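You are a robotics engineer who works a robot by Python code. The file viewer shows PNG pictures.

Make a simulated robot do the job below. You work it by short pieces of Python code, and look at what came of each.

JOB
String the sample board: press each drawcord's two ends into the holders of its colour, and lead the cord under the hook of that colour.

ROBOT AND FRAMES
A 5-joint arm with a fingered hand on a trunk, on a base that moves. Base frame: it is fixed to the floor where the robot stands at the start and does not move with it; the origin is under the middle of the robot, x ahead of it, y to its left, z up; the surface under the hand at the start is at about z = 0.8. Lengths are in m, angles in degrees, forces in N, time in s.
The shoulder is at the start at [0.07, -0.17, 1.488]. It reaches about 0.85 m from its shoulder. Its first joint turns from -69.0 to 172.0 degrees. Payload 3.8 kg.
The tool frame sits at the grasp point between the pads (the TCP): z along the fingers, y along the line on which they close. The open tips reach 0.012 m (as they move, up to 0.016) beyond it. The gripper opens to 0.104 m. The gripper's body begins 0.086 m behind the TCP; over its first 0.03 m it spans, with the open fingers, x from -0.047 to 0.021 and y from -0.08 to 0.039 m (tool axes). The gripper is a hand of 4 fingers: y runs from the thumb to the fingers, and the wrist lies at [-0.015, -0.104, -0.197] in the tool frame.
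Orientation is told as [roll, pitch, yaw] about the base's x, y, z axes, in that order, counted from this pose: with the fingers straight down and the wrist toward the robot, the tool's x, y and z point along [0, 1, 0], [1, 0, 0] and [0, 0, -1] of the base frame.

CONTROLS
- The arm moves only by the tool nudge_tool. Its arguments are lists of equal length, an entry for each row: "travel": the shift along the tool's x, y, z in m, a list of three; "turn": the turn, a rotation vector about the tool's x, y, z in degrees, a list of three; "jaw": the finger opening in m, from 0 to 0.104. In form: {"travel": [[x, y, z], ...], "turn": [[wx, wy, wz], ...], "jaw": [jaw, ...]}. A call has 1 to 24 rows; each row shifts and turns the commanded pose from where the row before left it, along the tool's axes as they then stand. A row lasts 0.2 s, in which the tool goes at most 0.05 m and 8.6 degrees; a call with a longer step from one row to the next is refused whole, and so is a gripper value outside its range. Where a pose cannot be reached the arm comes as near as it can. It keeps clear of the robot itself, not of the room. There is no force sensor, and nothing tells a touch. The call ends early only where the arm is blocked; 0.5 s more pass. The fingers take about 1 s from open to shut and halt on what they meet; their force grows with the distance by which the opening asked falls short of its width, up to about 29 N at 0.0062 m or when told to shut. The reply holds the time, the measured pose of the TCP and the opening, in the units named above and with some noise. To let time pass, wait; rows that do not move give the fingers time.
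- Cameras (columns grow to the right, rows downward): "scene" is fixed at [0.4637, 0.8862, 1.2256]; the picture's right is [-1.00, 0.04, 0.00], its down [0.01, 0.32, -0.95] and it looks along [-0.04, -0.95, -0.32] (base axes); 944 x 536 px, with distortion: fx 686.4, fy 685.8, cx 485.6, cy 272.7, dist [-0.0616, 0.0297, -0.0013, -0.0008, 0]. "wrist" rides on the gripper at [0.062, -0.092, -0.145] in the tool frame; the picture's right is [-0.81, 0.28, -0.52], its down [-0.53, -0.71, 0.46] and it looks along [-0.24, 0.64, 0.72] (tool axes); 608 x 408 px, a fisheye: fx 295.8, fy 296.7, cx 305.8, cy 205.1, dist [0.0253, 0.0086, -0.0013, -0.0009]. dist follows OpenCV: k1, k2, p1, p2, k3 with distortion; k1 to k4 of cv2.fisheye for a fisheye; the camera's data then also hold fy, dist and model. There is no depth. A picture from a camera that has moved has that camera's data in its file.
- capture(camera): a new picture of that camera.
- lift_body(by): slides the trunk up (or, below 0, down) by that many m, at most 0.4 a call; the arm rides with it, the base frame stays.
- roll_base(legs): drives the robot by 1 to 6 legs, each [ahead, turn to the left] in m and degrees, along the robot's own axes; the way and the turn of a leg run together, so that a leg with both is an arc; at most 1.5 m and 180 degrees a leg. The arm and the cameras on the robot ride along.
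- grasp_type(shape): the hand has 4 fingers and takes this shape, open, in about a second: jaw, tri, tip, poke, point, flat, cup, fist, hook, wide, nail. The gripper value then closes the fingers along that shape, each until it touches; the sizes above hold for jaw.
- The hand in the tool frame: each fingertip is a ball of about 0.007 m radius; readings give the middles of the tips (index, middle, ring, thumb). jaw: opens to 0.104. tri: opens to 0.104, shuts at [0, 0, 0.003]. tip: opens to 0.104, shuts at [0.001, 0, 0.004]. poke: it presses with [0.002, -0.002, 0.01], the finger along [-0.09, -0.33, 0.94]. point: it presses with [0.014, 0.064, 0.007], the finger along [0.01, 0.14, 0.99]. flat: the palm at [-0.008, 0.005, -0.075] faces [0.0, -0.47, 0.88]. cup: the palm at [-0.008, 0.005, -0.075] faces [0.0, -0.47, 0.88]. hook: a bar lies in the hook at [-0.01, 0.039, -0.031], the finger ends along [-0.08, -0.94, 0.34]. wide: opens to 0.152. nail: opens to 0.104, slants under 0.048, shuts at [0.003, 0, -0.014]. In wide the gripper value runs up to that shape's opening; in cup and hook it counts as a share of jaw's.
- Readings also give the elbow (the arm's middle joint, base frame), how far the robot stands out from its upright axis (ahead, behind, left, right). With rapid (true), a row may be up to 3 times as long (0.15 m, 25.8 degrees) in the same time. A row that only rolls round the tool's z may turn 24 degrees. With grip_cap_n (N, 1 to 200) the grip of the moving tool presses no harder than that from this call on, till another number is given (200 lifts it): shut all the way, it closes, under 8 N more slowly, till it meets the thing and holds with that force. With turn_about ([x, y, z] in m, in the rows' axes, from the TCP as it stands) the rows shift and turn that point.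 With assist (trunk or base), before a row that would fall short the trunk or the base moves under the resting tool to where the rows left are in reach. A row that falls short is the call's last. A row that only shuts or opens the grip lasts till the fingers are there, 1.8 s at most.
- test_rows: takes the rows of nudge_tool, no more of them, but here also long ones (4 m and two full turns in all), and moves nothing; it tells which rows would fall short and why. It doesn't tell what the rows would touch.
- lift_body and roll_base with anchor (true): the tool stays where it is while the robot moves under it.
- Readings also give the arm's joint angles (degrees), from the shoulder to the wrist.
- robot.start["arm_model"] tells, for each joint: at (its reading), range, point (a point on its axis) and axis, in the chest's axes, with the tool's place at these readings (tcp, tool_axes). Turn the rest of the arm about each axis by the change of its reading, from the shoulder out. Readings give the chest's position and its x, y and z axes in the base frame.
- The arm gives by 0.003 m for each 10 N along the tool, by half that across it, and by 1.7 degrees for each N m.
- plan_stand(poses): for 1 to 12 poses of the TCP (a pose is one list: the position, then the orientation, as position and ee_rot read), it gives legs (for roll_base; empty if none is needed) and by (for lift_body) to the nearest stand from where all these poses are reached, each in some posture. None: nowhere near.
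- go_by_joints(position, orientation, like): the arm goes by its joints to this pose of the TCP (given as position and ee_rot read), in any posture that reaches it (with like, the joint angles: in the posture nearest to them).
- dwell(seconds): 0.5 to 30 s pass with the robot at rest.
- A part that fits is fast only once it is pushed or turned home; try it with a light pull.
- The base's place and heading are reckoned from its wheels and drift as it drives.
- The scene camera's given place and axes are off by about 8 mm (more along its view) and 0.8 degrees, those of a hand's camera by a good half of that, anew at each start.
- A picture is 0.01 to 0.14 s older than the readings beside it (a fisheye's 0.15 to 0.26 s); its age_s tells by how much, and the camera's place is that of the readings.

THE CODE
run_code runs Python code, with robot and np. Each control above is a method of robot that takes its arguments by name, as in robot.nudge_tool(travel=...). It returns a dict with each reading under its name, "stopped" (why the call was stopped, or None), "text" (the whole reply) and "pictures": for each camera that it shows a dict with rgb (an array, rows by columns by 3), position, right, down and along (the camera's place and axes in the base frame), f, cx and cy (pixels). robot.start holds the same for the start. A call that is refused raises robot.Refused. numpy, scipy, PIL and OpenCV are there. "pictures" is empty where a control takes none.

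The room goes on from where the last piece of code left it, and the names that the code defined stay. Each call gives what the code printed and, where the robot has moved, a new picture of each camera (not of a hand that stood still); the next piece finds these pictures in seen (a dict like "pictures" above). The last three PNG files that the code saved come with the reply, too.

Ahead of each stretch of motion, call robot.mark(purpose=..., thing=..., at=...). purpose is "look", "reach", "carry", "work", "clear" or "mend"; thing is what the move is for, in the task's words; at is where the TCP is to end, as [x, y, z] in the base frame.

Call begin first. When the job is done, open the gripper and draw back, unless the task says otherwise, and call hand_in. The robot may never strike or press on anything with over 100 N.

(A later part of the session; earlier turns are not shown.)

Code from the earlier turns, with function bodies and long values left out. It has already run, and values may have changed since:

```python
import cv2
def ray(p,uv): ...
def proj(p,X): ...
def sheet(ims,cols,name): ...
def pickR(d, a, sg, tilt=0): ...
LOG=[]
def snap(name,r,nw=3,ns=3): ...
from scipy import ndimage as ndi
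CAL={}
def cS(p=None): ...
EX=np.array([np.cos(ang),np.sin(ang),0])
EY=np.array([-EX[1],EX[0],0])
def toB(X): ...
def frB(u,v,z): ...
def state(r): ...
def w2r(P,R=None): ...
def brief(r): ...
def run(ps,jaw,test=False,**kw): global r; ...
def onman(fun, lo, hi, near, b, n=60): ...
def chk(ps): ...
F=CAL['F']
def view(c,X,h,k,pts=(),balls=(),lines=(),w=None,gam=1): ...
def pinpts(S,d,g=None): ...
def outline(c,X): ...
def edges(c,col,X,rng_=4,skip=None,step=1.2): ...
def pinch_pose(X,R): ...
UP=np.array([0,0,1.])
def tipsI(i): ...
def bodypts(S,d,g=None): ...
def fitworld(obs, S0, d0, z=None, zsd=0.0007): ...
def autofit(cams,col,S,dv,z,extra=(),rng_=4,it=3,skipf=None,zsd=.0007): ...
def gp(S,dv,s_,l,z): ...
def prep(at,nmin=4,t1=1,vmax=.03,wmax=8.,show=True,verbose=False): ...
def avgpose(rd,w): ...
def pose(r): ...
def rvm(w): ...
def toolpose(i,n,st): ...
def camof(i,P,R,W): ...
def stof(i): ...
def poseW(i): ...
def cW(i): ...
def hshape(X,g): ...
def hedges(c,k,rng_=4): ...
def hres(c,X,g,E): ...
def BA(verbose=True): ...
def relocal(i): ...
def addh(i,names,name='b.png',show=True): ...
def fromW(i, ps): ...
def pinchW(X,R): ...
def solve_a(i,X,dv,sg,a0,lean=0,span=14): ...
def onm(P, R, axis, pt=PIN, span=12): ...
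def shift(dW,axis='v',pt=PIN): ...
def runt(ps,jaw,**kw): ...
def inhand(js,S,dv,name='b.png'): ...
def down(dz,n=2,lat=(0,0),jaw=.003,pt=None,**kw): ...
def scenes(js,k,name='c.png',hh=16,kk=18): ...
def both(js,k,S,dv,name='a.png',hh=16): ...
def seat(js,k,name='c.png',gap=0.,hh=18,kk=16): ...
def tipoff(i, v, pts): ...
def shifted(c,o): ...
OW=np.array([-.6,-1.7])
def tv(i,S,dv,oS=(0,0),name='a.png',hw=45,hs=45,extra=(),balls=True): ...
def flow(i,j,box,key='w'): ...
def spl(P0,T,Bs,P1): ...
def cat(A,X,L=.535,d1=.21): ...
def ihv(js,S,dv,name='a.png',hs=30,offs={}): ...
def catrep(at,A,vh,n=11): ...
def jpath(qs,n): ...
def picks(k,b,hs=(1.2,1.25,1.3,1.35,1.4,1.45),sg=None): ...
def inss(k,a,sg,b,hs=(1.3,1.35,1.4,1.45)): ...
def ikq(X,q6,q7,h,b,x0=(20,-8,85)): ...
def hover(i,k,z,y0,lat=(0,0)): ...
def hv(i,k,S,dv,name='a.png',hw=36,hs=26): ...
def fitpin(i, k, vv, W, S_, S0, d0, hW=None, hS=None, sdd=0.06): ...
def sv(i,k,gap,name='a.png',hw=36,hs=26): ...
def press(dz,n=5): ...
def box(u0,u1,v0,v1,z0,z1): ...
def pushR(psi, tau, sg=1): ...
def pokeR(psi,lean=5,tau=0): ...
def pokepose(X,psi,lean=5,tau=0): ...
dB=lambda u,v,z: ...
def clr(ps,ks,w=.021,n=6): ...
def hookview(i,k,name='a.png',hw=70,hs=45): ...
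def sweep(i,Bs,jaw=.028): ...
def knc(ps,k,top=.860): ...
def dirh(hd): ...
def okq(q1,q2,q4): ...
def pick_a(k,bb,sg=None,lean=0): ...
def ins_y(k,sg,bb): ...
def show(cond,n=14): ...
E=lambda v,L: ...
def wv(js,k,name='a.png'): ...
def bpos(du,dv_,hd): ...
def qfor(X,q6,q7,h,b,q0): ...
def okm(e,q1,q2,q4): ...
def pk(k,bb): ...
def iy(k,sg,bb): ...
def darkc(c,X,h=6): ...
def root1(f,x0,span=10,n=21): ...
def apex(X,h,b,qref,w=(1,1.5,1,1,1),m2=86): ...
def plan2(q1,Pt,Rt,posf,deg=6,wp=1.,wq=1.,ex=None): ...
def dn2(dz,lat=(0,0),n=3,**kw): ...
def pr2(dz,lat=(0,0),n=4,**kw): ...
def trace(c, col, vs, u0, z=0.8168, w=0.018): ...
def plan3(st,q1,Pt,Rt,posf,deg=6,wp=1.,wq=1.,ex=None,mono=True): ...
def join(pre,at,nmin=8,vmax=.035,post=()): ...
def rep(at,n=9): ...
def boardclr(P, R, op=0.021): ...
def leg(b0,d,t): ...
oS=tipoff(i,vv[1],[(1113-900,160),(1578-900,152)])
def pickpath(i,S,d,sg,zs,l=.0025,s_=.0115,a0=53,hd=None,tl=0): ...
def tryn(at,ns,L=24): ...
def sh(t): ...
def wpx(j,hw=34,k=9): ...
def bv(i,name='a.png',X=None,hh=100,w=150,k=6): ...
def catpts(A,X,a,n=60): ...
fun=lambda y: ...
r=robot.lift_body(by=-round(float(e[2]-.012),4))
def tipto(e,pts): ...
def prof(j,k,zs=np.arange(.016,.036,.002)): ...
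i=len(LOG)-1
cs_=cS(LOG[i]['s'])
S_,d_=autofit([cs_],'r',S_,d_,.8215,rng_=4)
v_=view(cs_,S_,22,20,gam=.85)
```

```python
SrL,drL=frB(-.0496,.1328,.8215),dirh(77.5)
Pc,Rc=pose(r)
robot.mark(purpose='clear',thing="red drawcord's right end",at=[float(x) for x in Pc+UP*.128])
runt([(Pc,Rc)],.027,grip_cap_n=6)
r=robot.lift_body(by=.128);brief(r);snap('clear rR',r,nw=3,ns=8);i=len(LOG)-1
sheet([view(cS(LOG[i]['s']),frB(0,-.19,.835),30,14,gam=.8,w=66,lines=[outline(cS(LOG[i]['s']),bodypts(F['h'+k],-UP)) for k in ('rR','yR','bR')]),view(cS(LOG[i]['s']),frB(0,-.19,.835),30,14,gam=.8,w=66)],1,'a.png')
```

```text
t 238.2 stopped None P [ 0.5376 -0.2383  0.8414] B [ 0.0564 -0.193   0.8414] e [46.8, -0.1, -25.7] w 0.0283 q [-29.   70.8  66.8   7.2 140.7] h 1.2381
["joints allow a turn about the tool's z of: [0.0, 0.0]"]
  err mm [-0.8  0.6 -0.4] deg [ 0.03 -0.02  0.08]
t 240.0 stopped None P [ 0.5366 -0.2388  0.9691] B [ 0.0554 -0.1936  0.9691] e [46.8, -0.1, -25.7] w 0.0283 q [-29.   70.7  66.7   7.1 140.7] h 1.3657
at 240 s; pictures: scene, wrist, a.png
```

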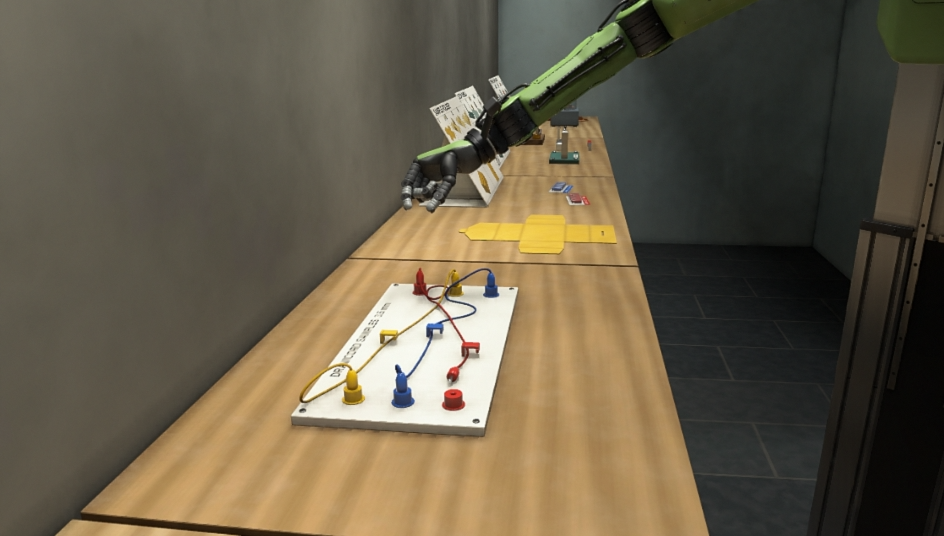

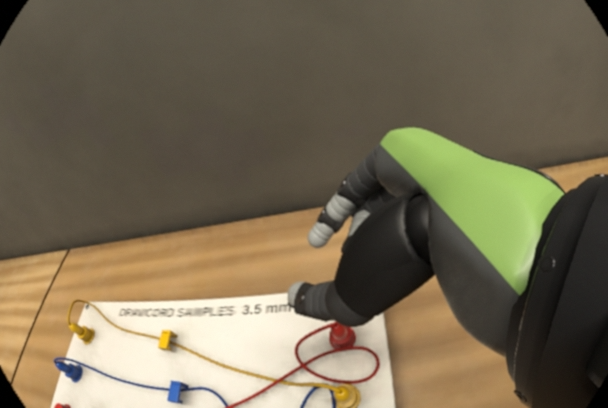

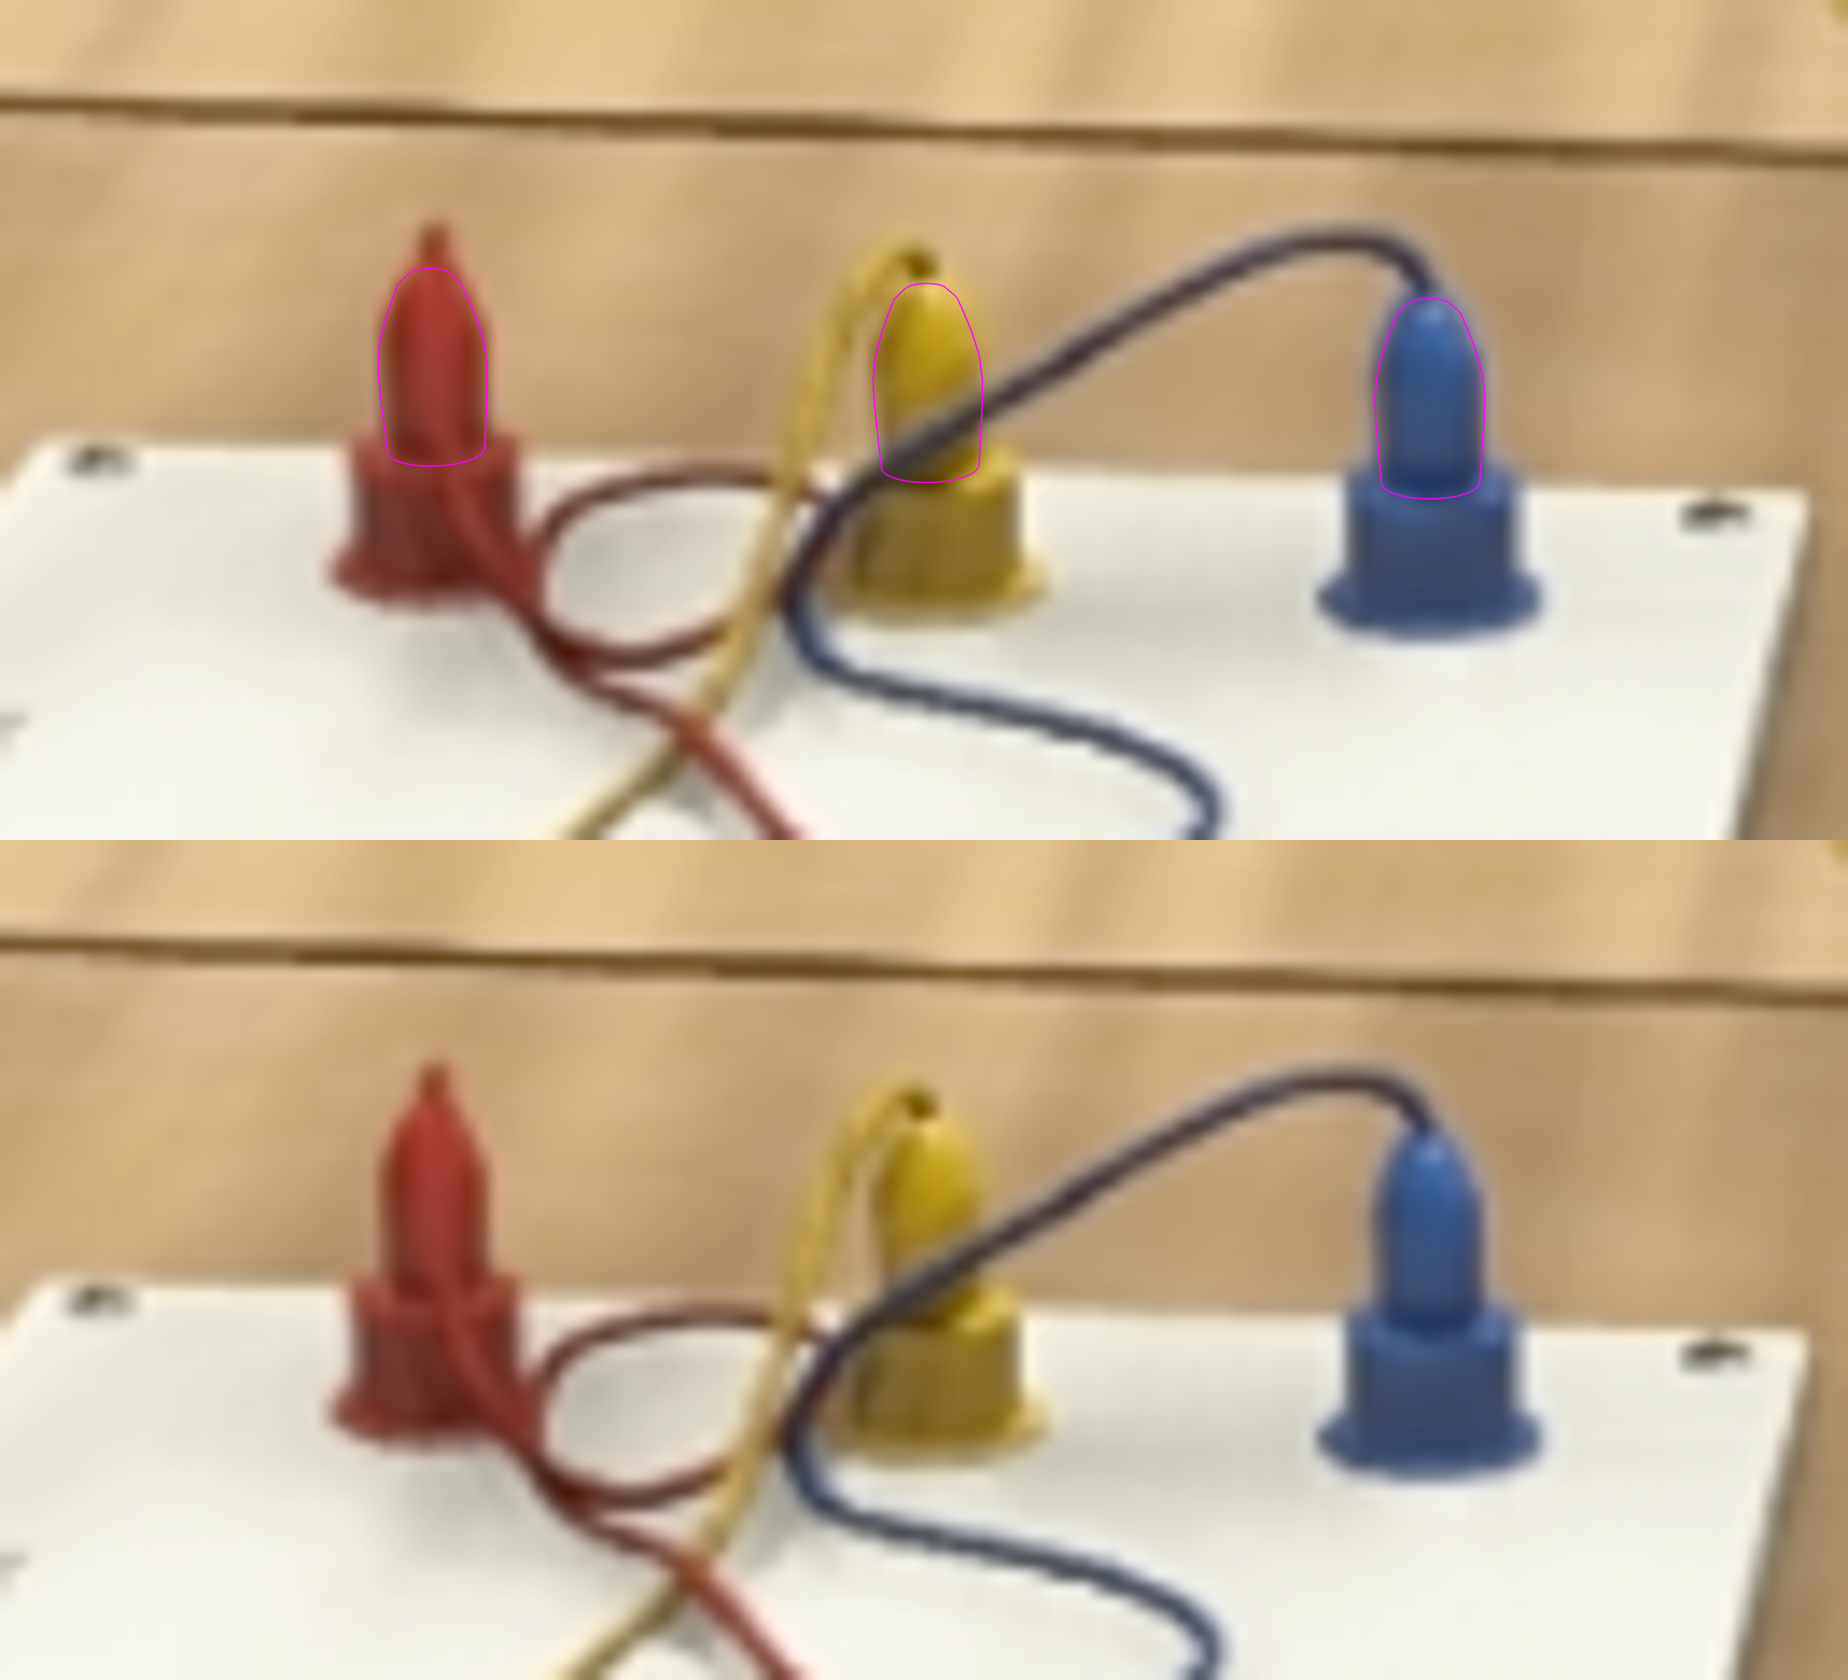

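```python
q,h,b=state(r);Pc,Rc=pose(r)
for hd in (73,75,77):
  for z in (.8235,.8455):
    o=onman(lambda a:(*pinch_pose(gp(SrL,drL,.011,0,z),pickR(dirh(hd),a,1)),h),50,80,64,b);print(hd,z,round(o[0],1),o[3].round())
a_,Pt,Rt,q1=onman(lambda a:(*pinch_pose(gp(SrL,drL,.011,-.001,.8455),pickR(dirh(75),a,1)),h),50,80,64,b)
at=plan3((Pc,Rc),q1,Pt,Rt,spl(Pc,[.35,.7],[(.015,-.07,.955),(-.035,.06,.905)],Pt),deg=6)
rep(at,11);ps=prep(at,nmin=12,vmax=.04)
```

```text
73 0.8235 66.3 [ 11.  19.  72. -45.  65.]
73 0.8455 67.9 [ 11.  20.  77. -51.  64.]
75 0.8235 69.4 [ 12.  19.  72. -47.  61.]
75 0.8455 70.8 [ 12.  20.  77. -53.  60.]
77 0.8235 72.0 [ 13.  19.  72. -49.  57.]
77 0.8455 73.3 [ 13.  20.  76. -54.  57.]
0.0 [ 0.055 -0.194  0.969] [-29.  71.  67.   7. 141.] idx [ 0.076 -0.197  0.966] thumb [ 0.036 -0.185  0.966] cam [-0.051 -0.228  1.113]
0.1 [ 0.045 -0.16   0.967] [-28.  69.  72.   4. 134.] idx [ 0.066 -0.162  0.966] thumb [ 0.025 -0.153  0.963] cam [-0.066 -0.197  1.108]
0.2 [ 0.035 -0.125  0.965] [-25.  66.  76.   0. 126.] idx [ 0.056 -0.126  0.964] thumb [ 0.015 -0.12   0.96 ] cam [-0.081 -0.166  1.1  ]
0.3 [ 0.022 -0.088  0.959] [-21.  61.  80.  -4. 119.] idx [ 0.043 -0.088  0.959] thumb [ 0.002 -0.083  0.953] cam [-0.099 -0.132  1.088]
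0.4 [ 0.007 -0.05   0.949] [-17.  55.  84.  -9. 111.] idx [ 0.029 -0.049  0.951] thumb [-0.012 -0.044  0.942] cam [-0.118 -0.095  1.075]
0.5 [-0.008 -0.01   0.937] [-13.  48.  86. -14. 103.] idx [ 0.013 -0.01   0.939] thumb [-0.028 -0.005  0.93 ] cam [-0.135 -0.054  1.061]
0.6 [-0.023  0.027  0.922] [ -9.  40.  88. -21.  94.] idx [-0.001  0.027  0.924] thumb [-0.042  0.032  0.915] cam [-0.15  -0.011  1.048]
0.7 [-0.035  0.059  0.906] [ -5.  34.  88. -28.  86.] idx [-0.013  0.059  0.907] thumb [-0.054  0.065  0.899] cam [-0.159  0.031  1.037]
0.8 [-0.043  0.085  0.887] [ -0.  28.  87. -36.  77.] idx [-0.021  0.085  0.887] thumb [-0.063  0.091  0.881] cam [-0.16   0.07   1.026]
0.9 [-0.047  0.105  0.867] [  5.  23.  83. -44.  69.] idx [-0.025  0.104  0.865] thumb [-0.067  0.109  0.862] cam [-0.153  0.106  1.016]
1.0 [-0.049  0.121  0.849] [ 12.  20.  77. -53.  60.] idx [-0.028  0.12   0.845] thumb [-0.07   0.124  0.845] cam [-0.14   0.141  1.006]
rows 13 (np.float64(0.0394), np.float64(7.2)) q range [-29.  20.  68. -53.  60.] [ 12.  71.  88.   6. 139.]
max u [ 0.071  0.096  0.087  0.019  0.086  0.067  0.027 -0.055 -0.09   0.076] 
min z [0.935 0.88  0.846 0.846 0.864 0.902 0.919 1.006 1.023 0.858]
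at 240 s; pictures: scene, wrist
```

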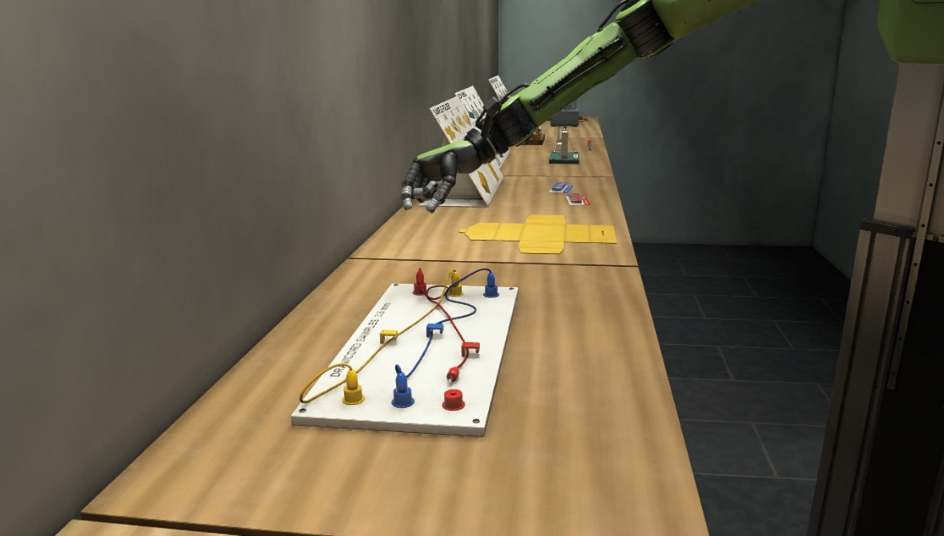

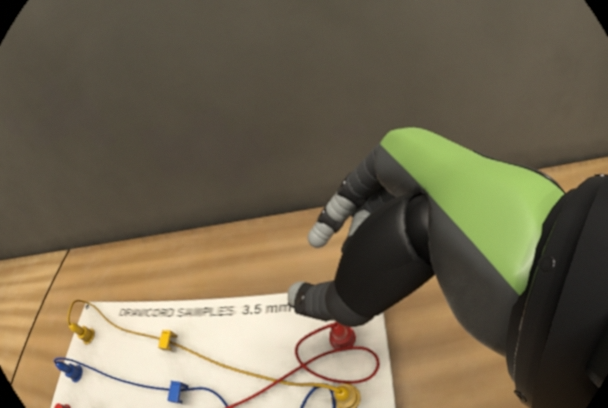

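```python
a_,Pt,Rt,q1=onman(lambda a:(*pinch_pose(gp(SrL,drL,.011,-.001,.8445),pickR(dirh(73.5),a,1)),h),50,80,64,b)
at=plan3((Pc,Rc),q1,Pt,Rt,spl(Pc,[.35,.7],[(.015,-.07,.955),(-.037,.065,.905)],Pt),deg=6)
ps=prep(at,nmin=15,vmax=.036)
robot.mark(purpose='reach',thing="red drawcord's left end",at=[float(x) for x in w2r(gp(SrL,drL,.011,0,.826))])
run(ps+ps[-1:],.027);snap('near f rL',r);i=len(LOG)-1
vv=tv(i,SrL,drL,oS,hw=50,hs=36)
```

```text
rows 15 (np.float64(0.0334), np.float64(6.4)) q range [-29.  20.  68. -51.  63.] [ 11.  71.  88.   6. 139.]
max u [ 0.072  0.096  0.087  0.019  0.086  0.067  0.027 -0.054 -0.089  0.076] 
min z [0.933 0.878 0.845 0.845 0.862 0.898 0.915 1.005 1.018 0.856]
t 243.6 stopped None P [0.4851 0.0886 0.8494] B [-0.0489  0.1209  0.8494] e [21.2, 0.1, -16.5] w 0.0283 q [ 11.4  19.9  77.5 -51.8  62.9] h 1.365
["joints allow a turn about the tool's z of: [0.0, 0.0]"]
  err mm [0.5 0.3 1.7] deg [-0.01  0.04  0.02]
at 244 s; pictures: scene, wrist, a.png
```

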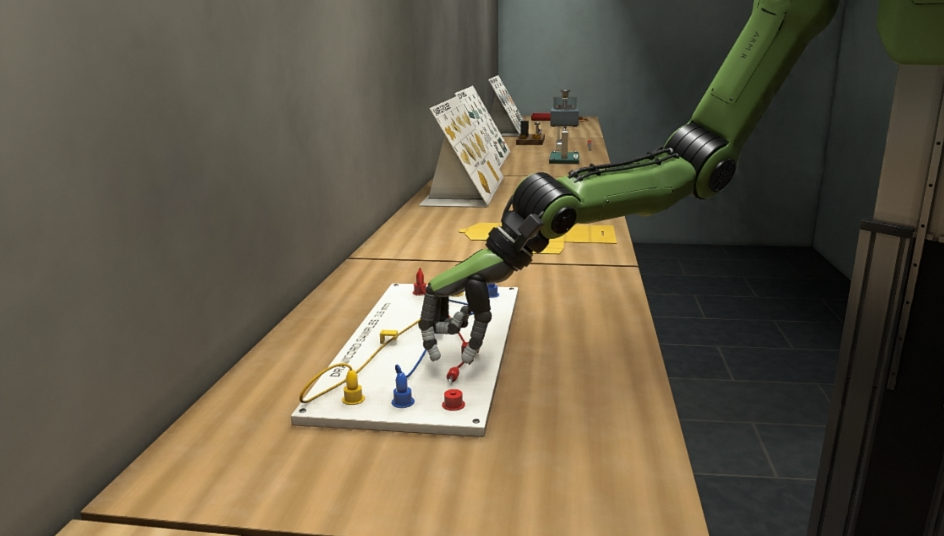

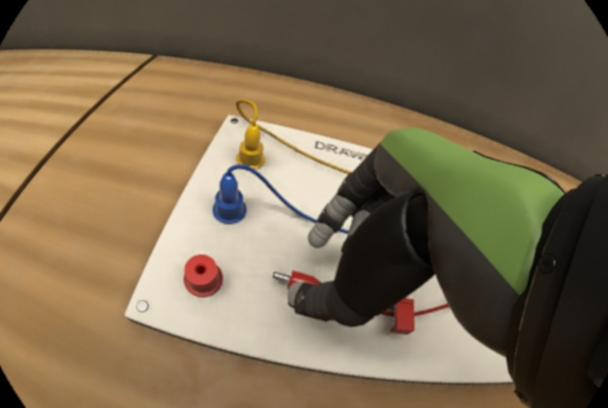

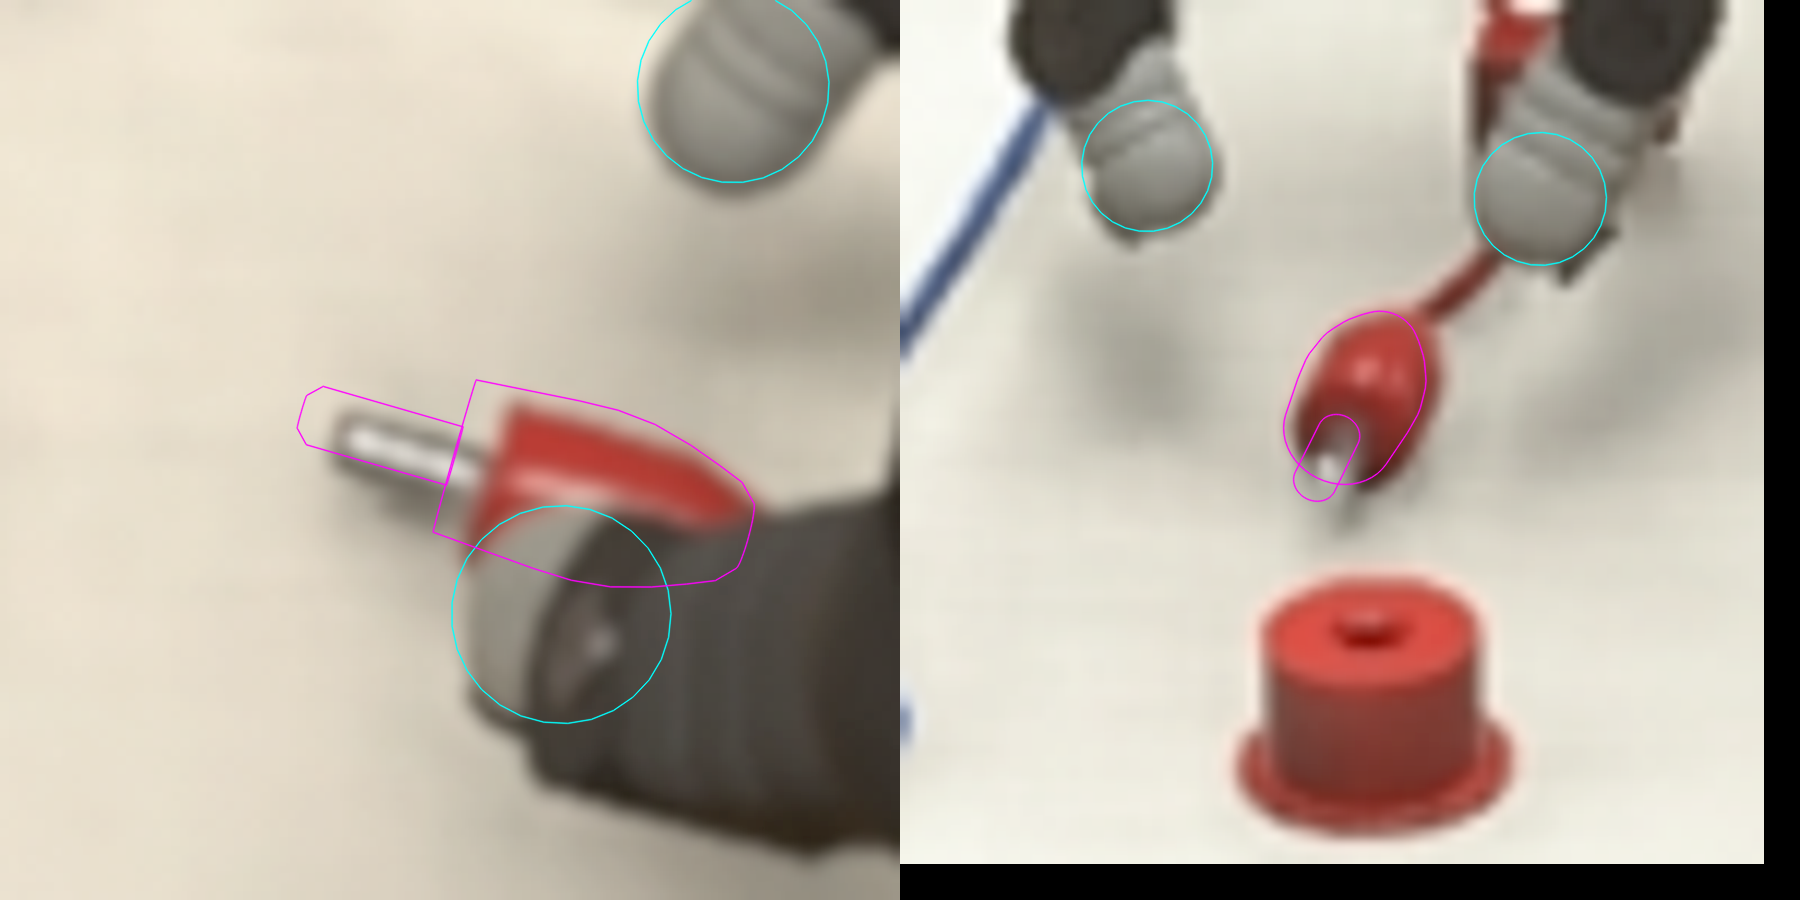

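```python
o2=tipoff(i,vv[1],[(1155-900,172),(1540-900,201)]);print(o2)
cw,cs_=shifted(cW(i),OW),shifted(cS(LOG[i]['s']),o2)
ex=[(cw,'tip',vv[0].inv(338,436)),(cw,'sh',vv[0].inv(489,481))]
S_,d_=fitworld(ex+[(cs_,'edge',edges(cs_,'r',bodypts(SrL-EY*.003,drL),3,skip=lambda p:np.linalg.norm(p-proj(cs_,SrL-drL*.026))<2.5))],SrL-EY*.003,drL,.8215,.002)
S_,d_=autofit([cw,cs_],'r',S_,d_,.8215,extra=ex,rng_=2.5,zsd=.002,skipf=lambda c,p:c is cw and p[1]>vv[0].inv(0,490)[1])
vv=tv(i,S_,d_,o2,hw=50,hs=36);print(toB(tipsI(i)[[0,3]]))
# blue cord near the left plug, from both cameras
def bluecurve(c,pts): return np.array([ray(c,p) for p in pts])
imw=cW(i)['rgb'].astype(float);ims=cS(LOG[i]['s'])['rgb'].astype(float)
best=[]
for v_ in np.arange(.17,.09,-.01):
    U,Z=np.meshgrid(np.arange(-.02,.02,.0005),np.arange(.816,.868,.0005));G=np.array([frB(u_,v_,z_) for u_,z_ in zip(U.ravel(),Z.ravel())]);sc=1
    for c,im in ((cW(i),imw),(cS(LOG[i-1]['s']),cS(LOG[i-1]['s'])['rgb'].astype(float))):
        p=proj(c,G);sc=sc*np.clip(ndi.map_coordinates(im[:,:,2]-im[:,:,0],[p[:,1],p[:,0]],order=1)+15,0,None)
    m=sc.argmax();print(toB(G[m]).round(4),round(sc[m]))
```

```text
[-0.6521  0.1587]
S [-0.0507  0.1299  0.8212] mid z 0.8207 heading 79.6 pitch 2.9 cost 11.2
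S [-0.0508  0.1297  0.8207] mid z 0.8202 heading 77.2 pitch 2.9 cost 18.7
S [-0.0507  0.1297  0.8205] mid z 0.82 heading 76.8 pitch 2.5 cost 18.9
S [-0.0506  0.1297  0.8203] mid z 0.8199 heading 76.7 pitch 2.0 cost 17.4
[[-0.0272  0.1195  0.8455]
 [-0.0706  0.1251  0.8465]]
[0.009 0.17  0.852] 4342
[0.012 0.16  0.838] 3267
[0.0115 0.15   0.829 ] 6662
[0.0115 0.14   0.8205] 6993
[0.011 0.13  0.816] 4932
[0.007  0.12   0.8175] 2683
[-0.006   0.11    0.8365] 428
[-0.0025  0.1     0.827 ] 2270
[-0.012  0.09   0.868] 542
at 244 s; pictures: a.png
```

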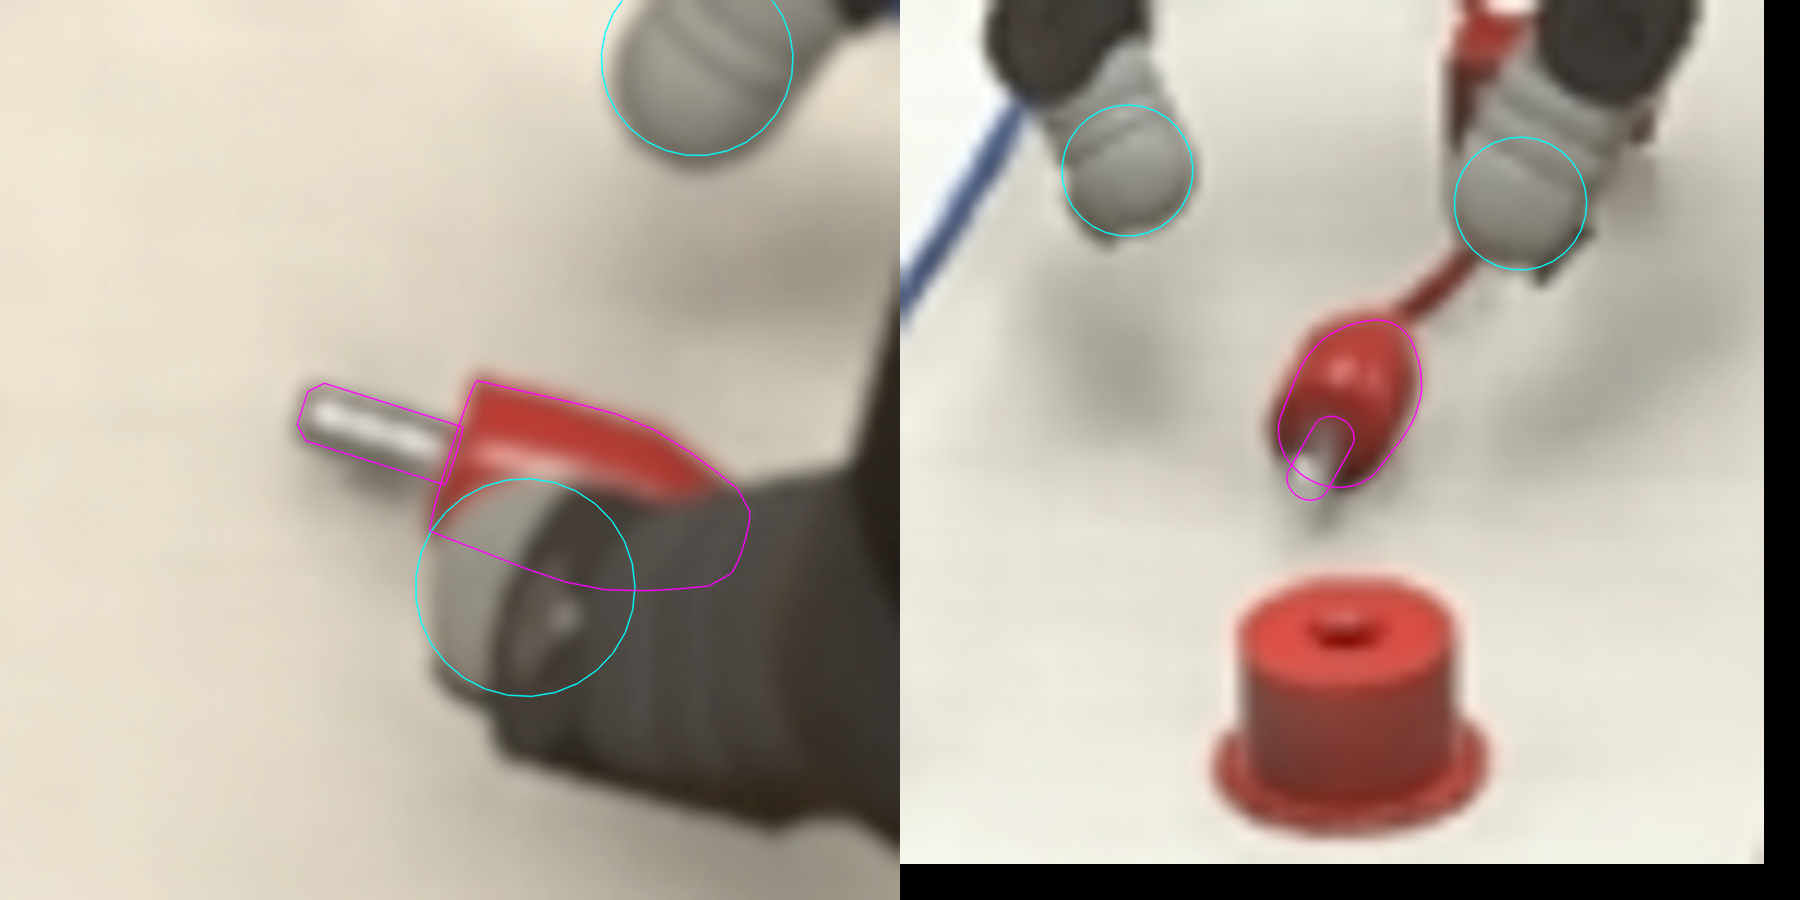

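```python
SrL,drL=S_+UP*.0002,np.r_[d_[:2],0]/np.linalg.norm(d_[:2])
ps=pickpath(i,SrL,drL,1,[.019,.012,.007,.004,.0028],l=0.,s_=.0115,a0=67,hd=74)
chk(ps)
runt(ps+ps[-1:],.027);snap('at f rL',r);i=len(LOG)-1
vv=tv(i,SrL,drL,o2,hw=45,hs=30);print(toB(tipsI(i)[[0,3]]),toB(SrL-drL*.0115))
sheet([wpx(j,k=7) for j in (30,102,i,64,103,66)],3,'b.png')
```

```text
69.3 [ 11.  20.  77. -51.  62.] 68.8 [ 11.  20.  75. -49.  63.] 68.4 [ 11.  20.  74. -48.  63.] 68.2 [ 11.  19.  73. -47.  63.] 68.1 [ 11.  19.  73. -46.  63.] 
max u [-0.018 -0.002 -0.017 -0.086 -0.013 -0.023 -0.06  -0.142 -0.164 -0.021] 
min z [0.912 0.857 0.824 0.824 0.841 0.877 0.892 0.984 1.004 0.834]
t 244.9 stopped None P [0.4816 0.0863 0.8272] B [-0.0521  0.118   0.8272] e [22.0, 0.2, -16.2] w 0.0287 q [ 11.   19.4  73.2 -46.5  63. ] h 1.3652
["joints allow a turn about the tool's z of: [0.0, 0.0]"]
  err mm [-0.4  1.1  0.7] deg [ 0.14  0.12 -0.17]
[[-0.0303  0.1168  0.8233]
 [-0.0722  0.1218  0.8239]] [-0.0514  0.1183  0.8205]
at 245 s; pictures: scene, wrist, a.png, b.png
```

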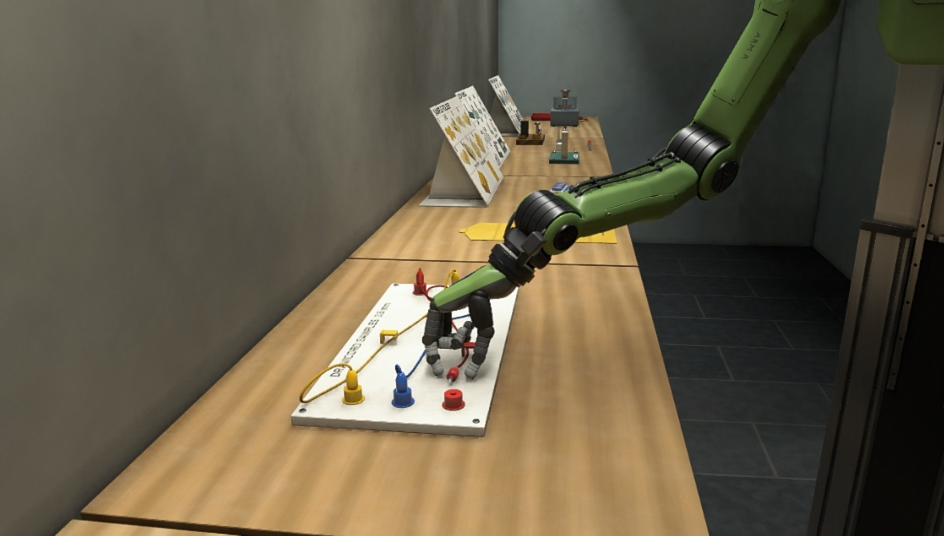

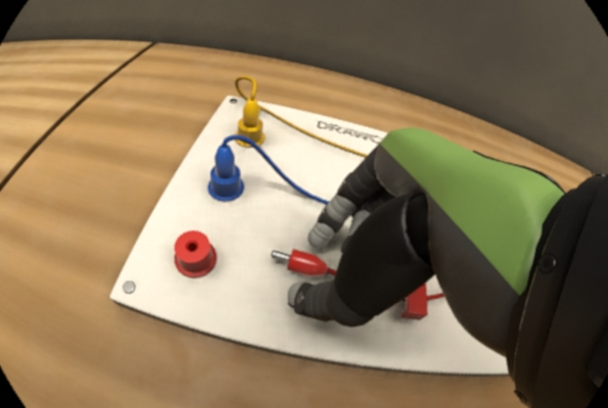

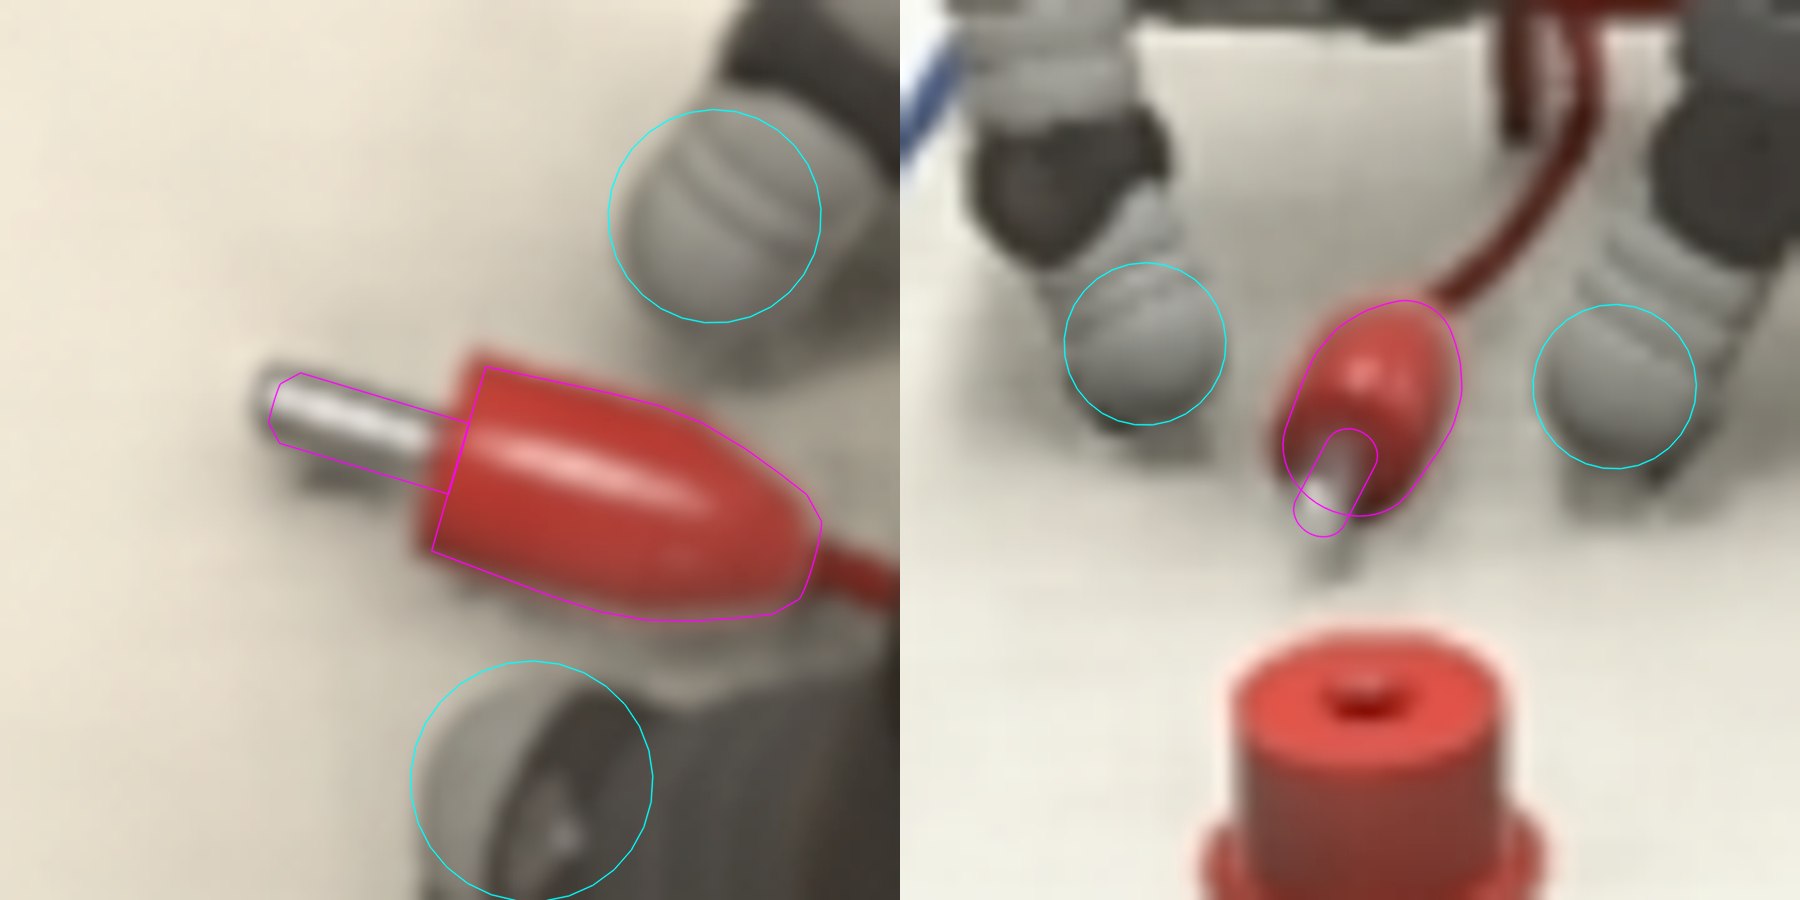

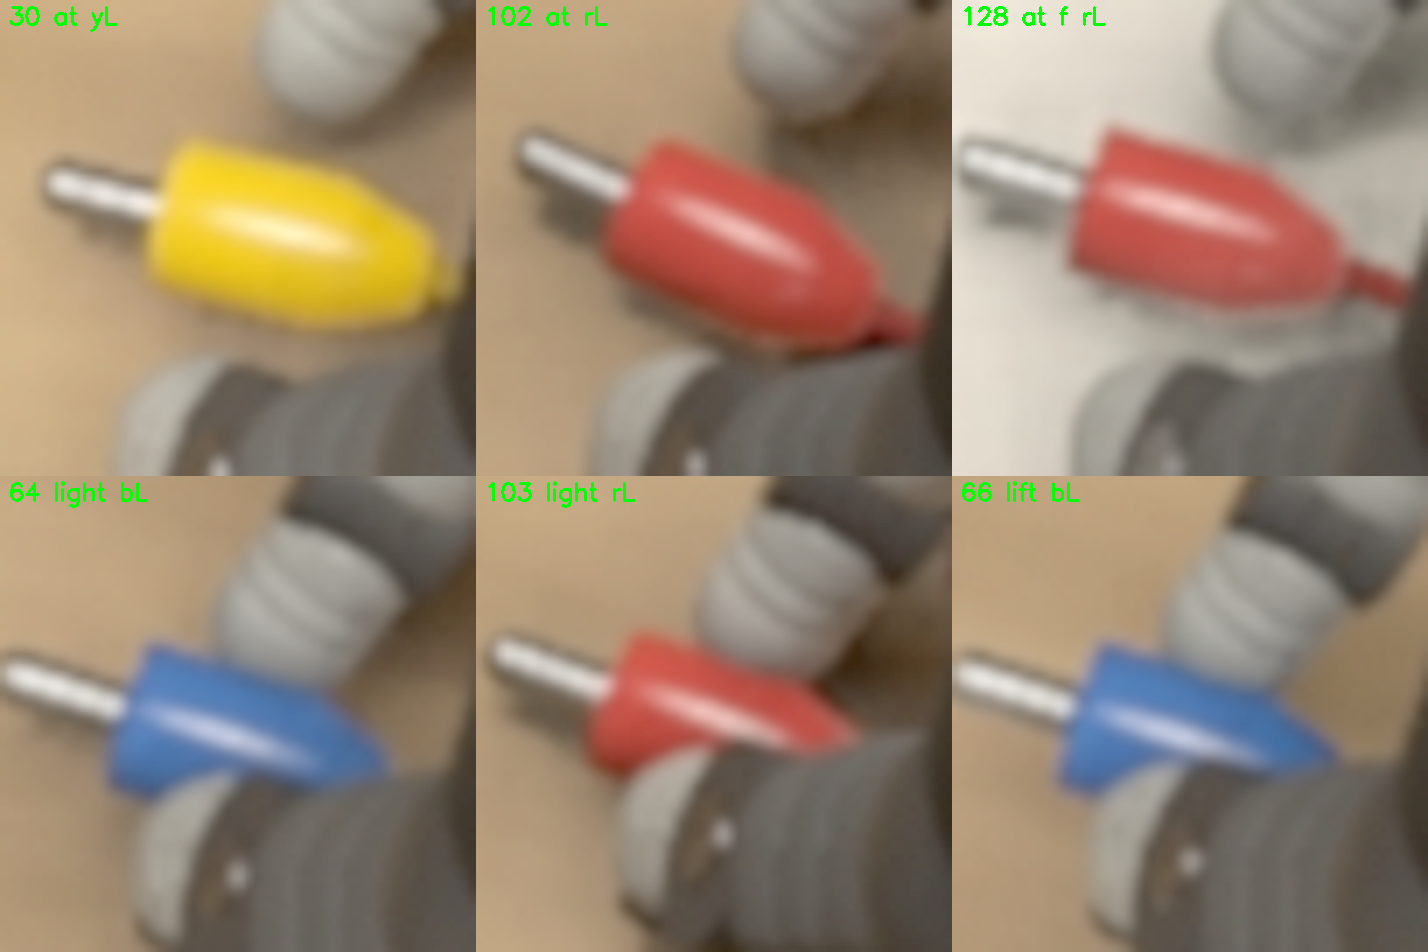

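```python
o3=tipoff(i,vv[1],[(1148-900,348),(1620-900,390)]);print(o3)
cw,cs_=shifted(cW(i),OW),shifted(cS(LOG[i]['s']),o3)
ex=[(cw,'tip',vv[0].inv(262,397)),(cw,'sh',vv[0].inv(443,452))]
S_,d_=autofit([cw,cs_],'r',SrL+drL*.001,drL,None,extra=ex,rng_=2.5)
vv=tv(i,S_,d_,o3,hw=45,hs=30);T_=tipsI(i)[[0,3]];print(toB(T_),toB(S_-d_*.0115),(T_.mean(0)-S_)@d_)
```

```text
[-0.3429  0.442 ]
S [-0.0505  0.1308  0.8211] mid z 0.8204 heading 79.2 pitch 3.4 cost 17.0
S [-0.0505  0.1307  0.8212] mid z 0.8205 heading 79.3 pitch 3.5 cost 17.8
S [-0.0505  0.1308  0.8212] mid z 0.8206 heading 79.1 pitch 3.2 cost 17.9
[[-0.0303  0.1168  0.8233]
 [-0.0722  0.1218  0.8239]] [-0.0508  0.1193  0.8205] -0.011330431242573099
at 245 s; pictures: a.png
```

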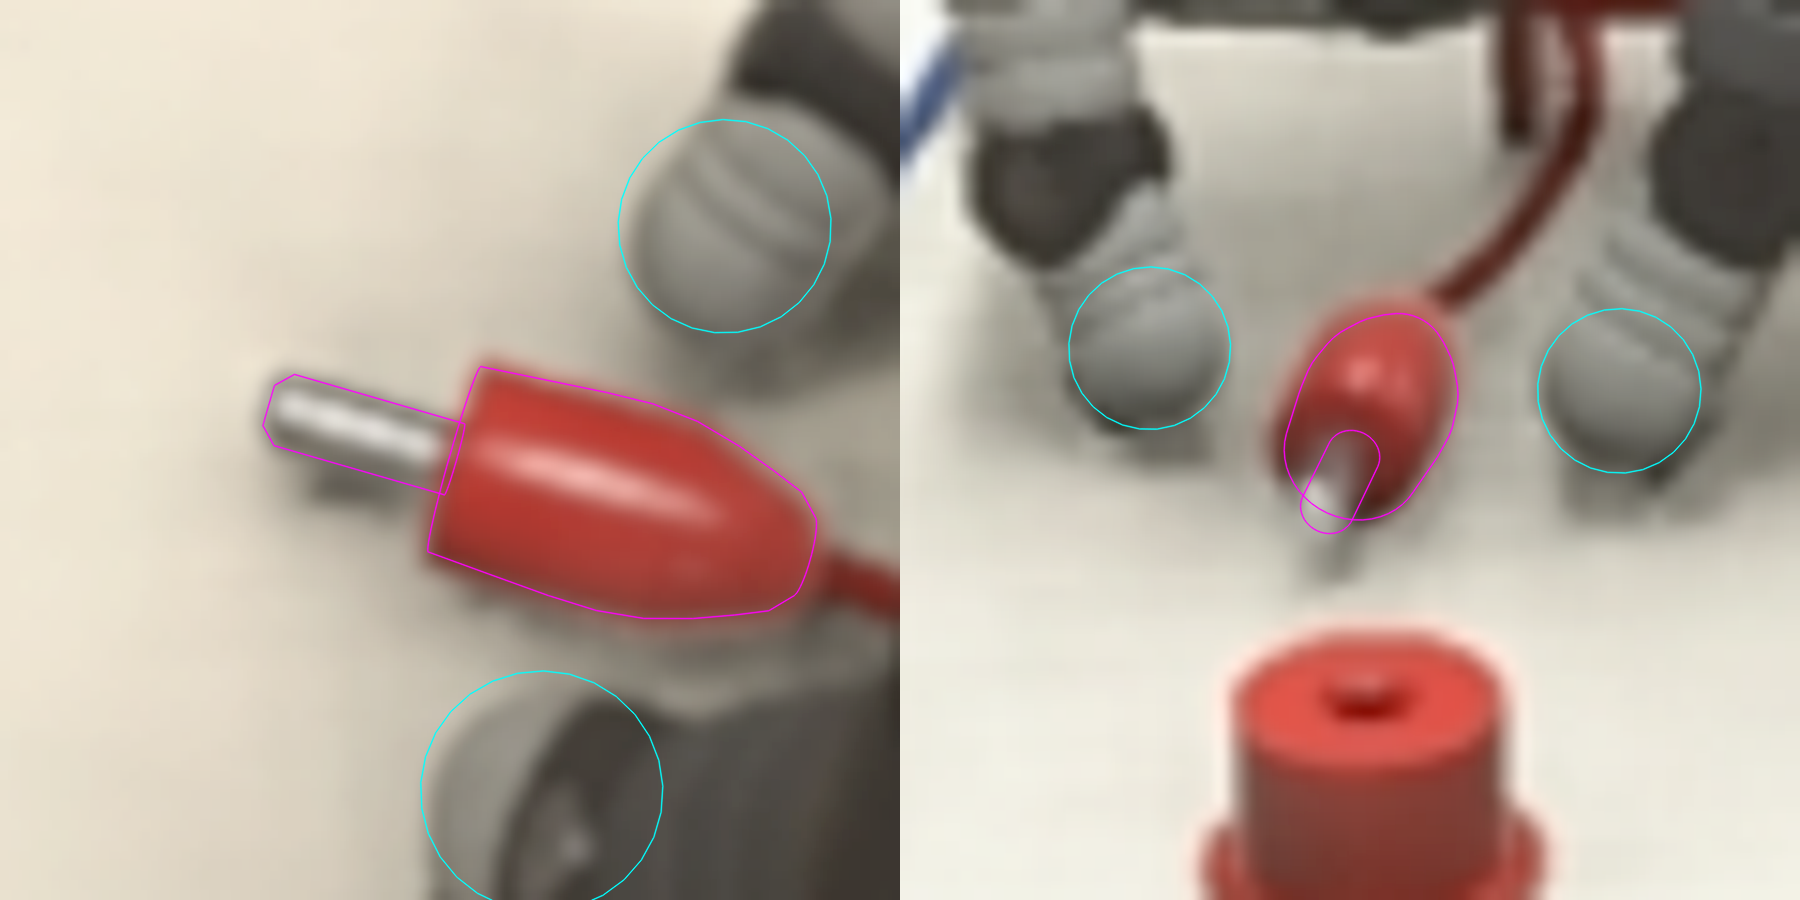

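```python
SrL,drL=S_,d_
ps=shift([drL*[1,1,0]*.0005-UP*.0013]*2,axis='y')
runt(ps+ps[-1:],[.025,0,0],grip_cap_n=3);snap('light f rL',r);i=len(LOG)-1
vv=tv(i,SrL,drL,o3,hw=45,hs=30);print(toB(tipsI(i)[[0,3]]),r['fingertips'])
sheet([wpx(j,k=7) for j in (64,103,i)],3,'b.png')
```

```text
turns [0.2 0.2]
t 246.0 stopped None P [0.4815 0.0874 0.8258] B [-0.0523  0.1191  0.8258] e [22.0, 0.3, -16.2] w 0.0237 q [ 11.1  19.2  73.  -46.4  63. ] h 1.3652
["joints allow a turn about the tool's z of: [0.0, 0.0]"]
  err mm [-0.1  0.6 -0. ] deg [-0.12  0.11  0.02]
[[-0.036   0.1184  0.823 ]
 [-0.0707  0.123   0.8244]] [[0.0001, 0.0163, 0.003], [-0.0076, -0.0024, -0.0532], [-0.0258, -0.0063, -0.0611], [0.001, -0.0187, 0.002]]
at 246 s; pictures: scene, wrist, a.png, b.png
```

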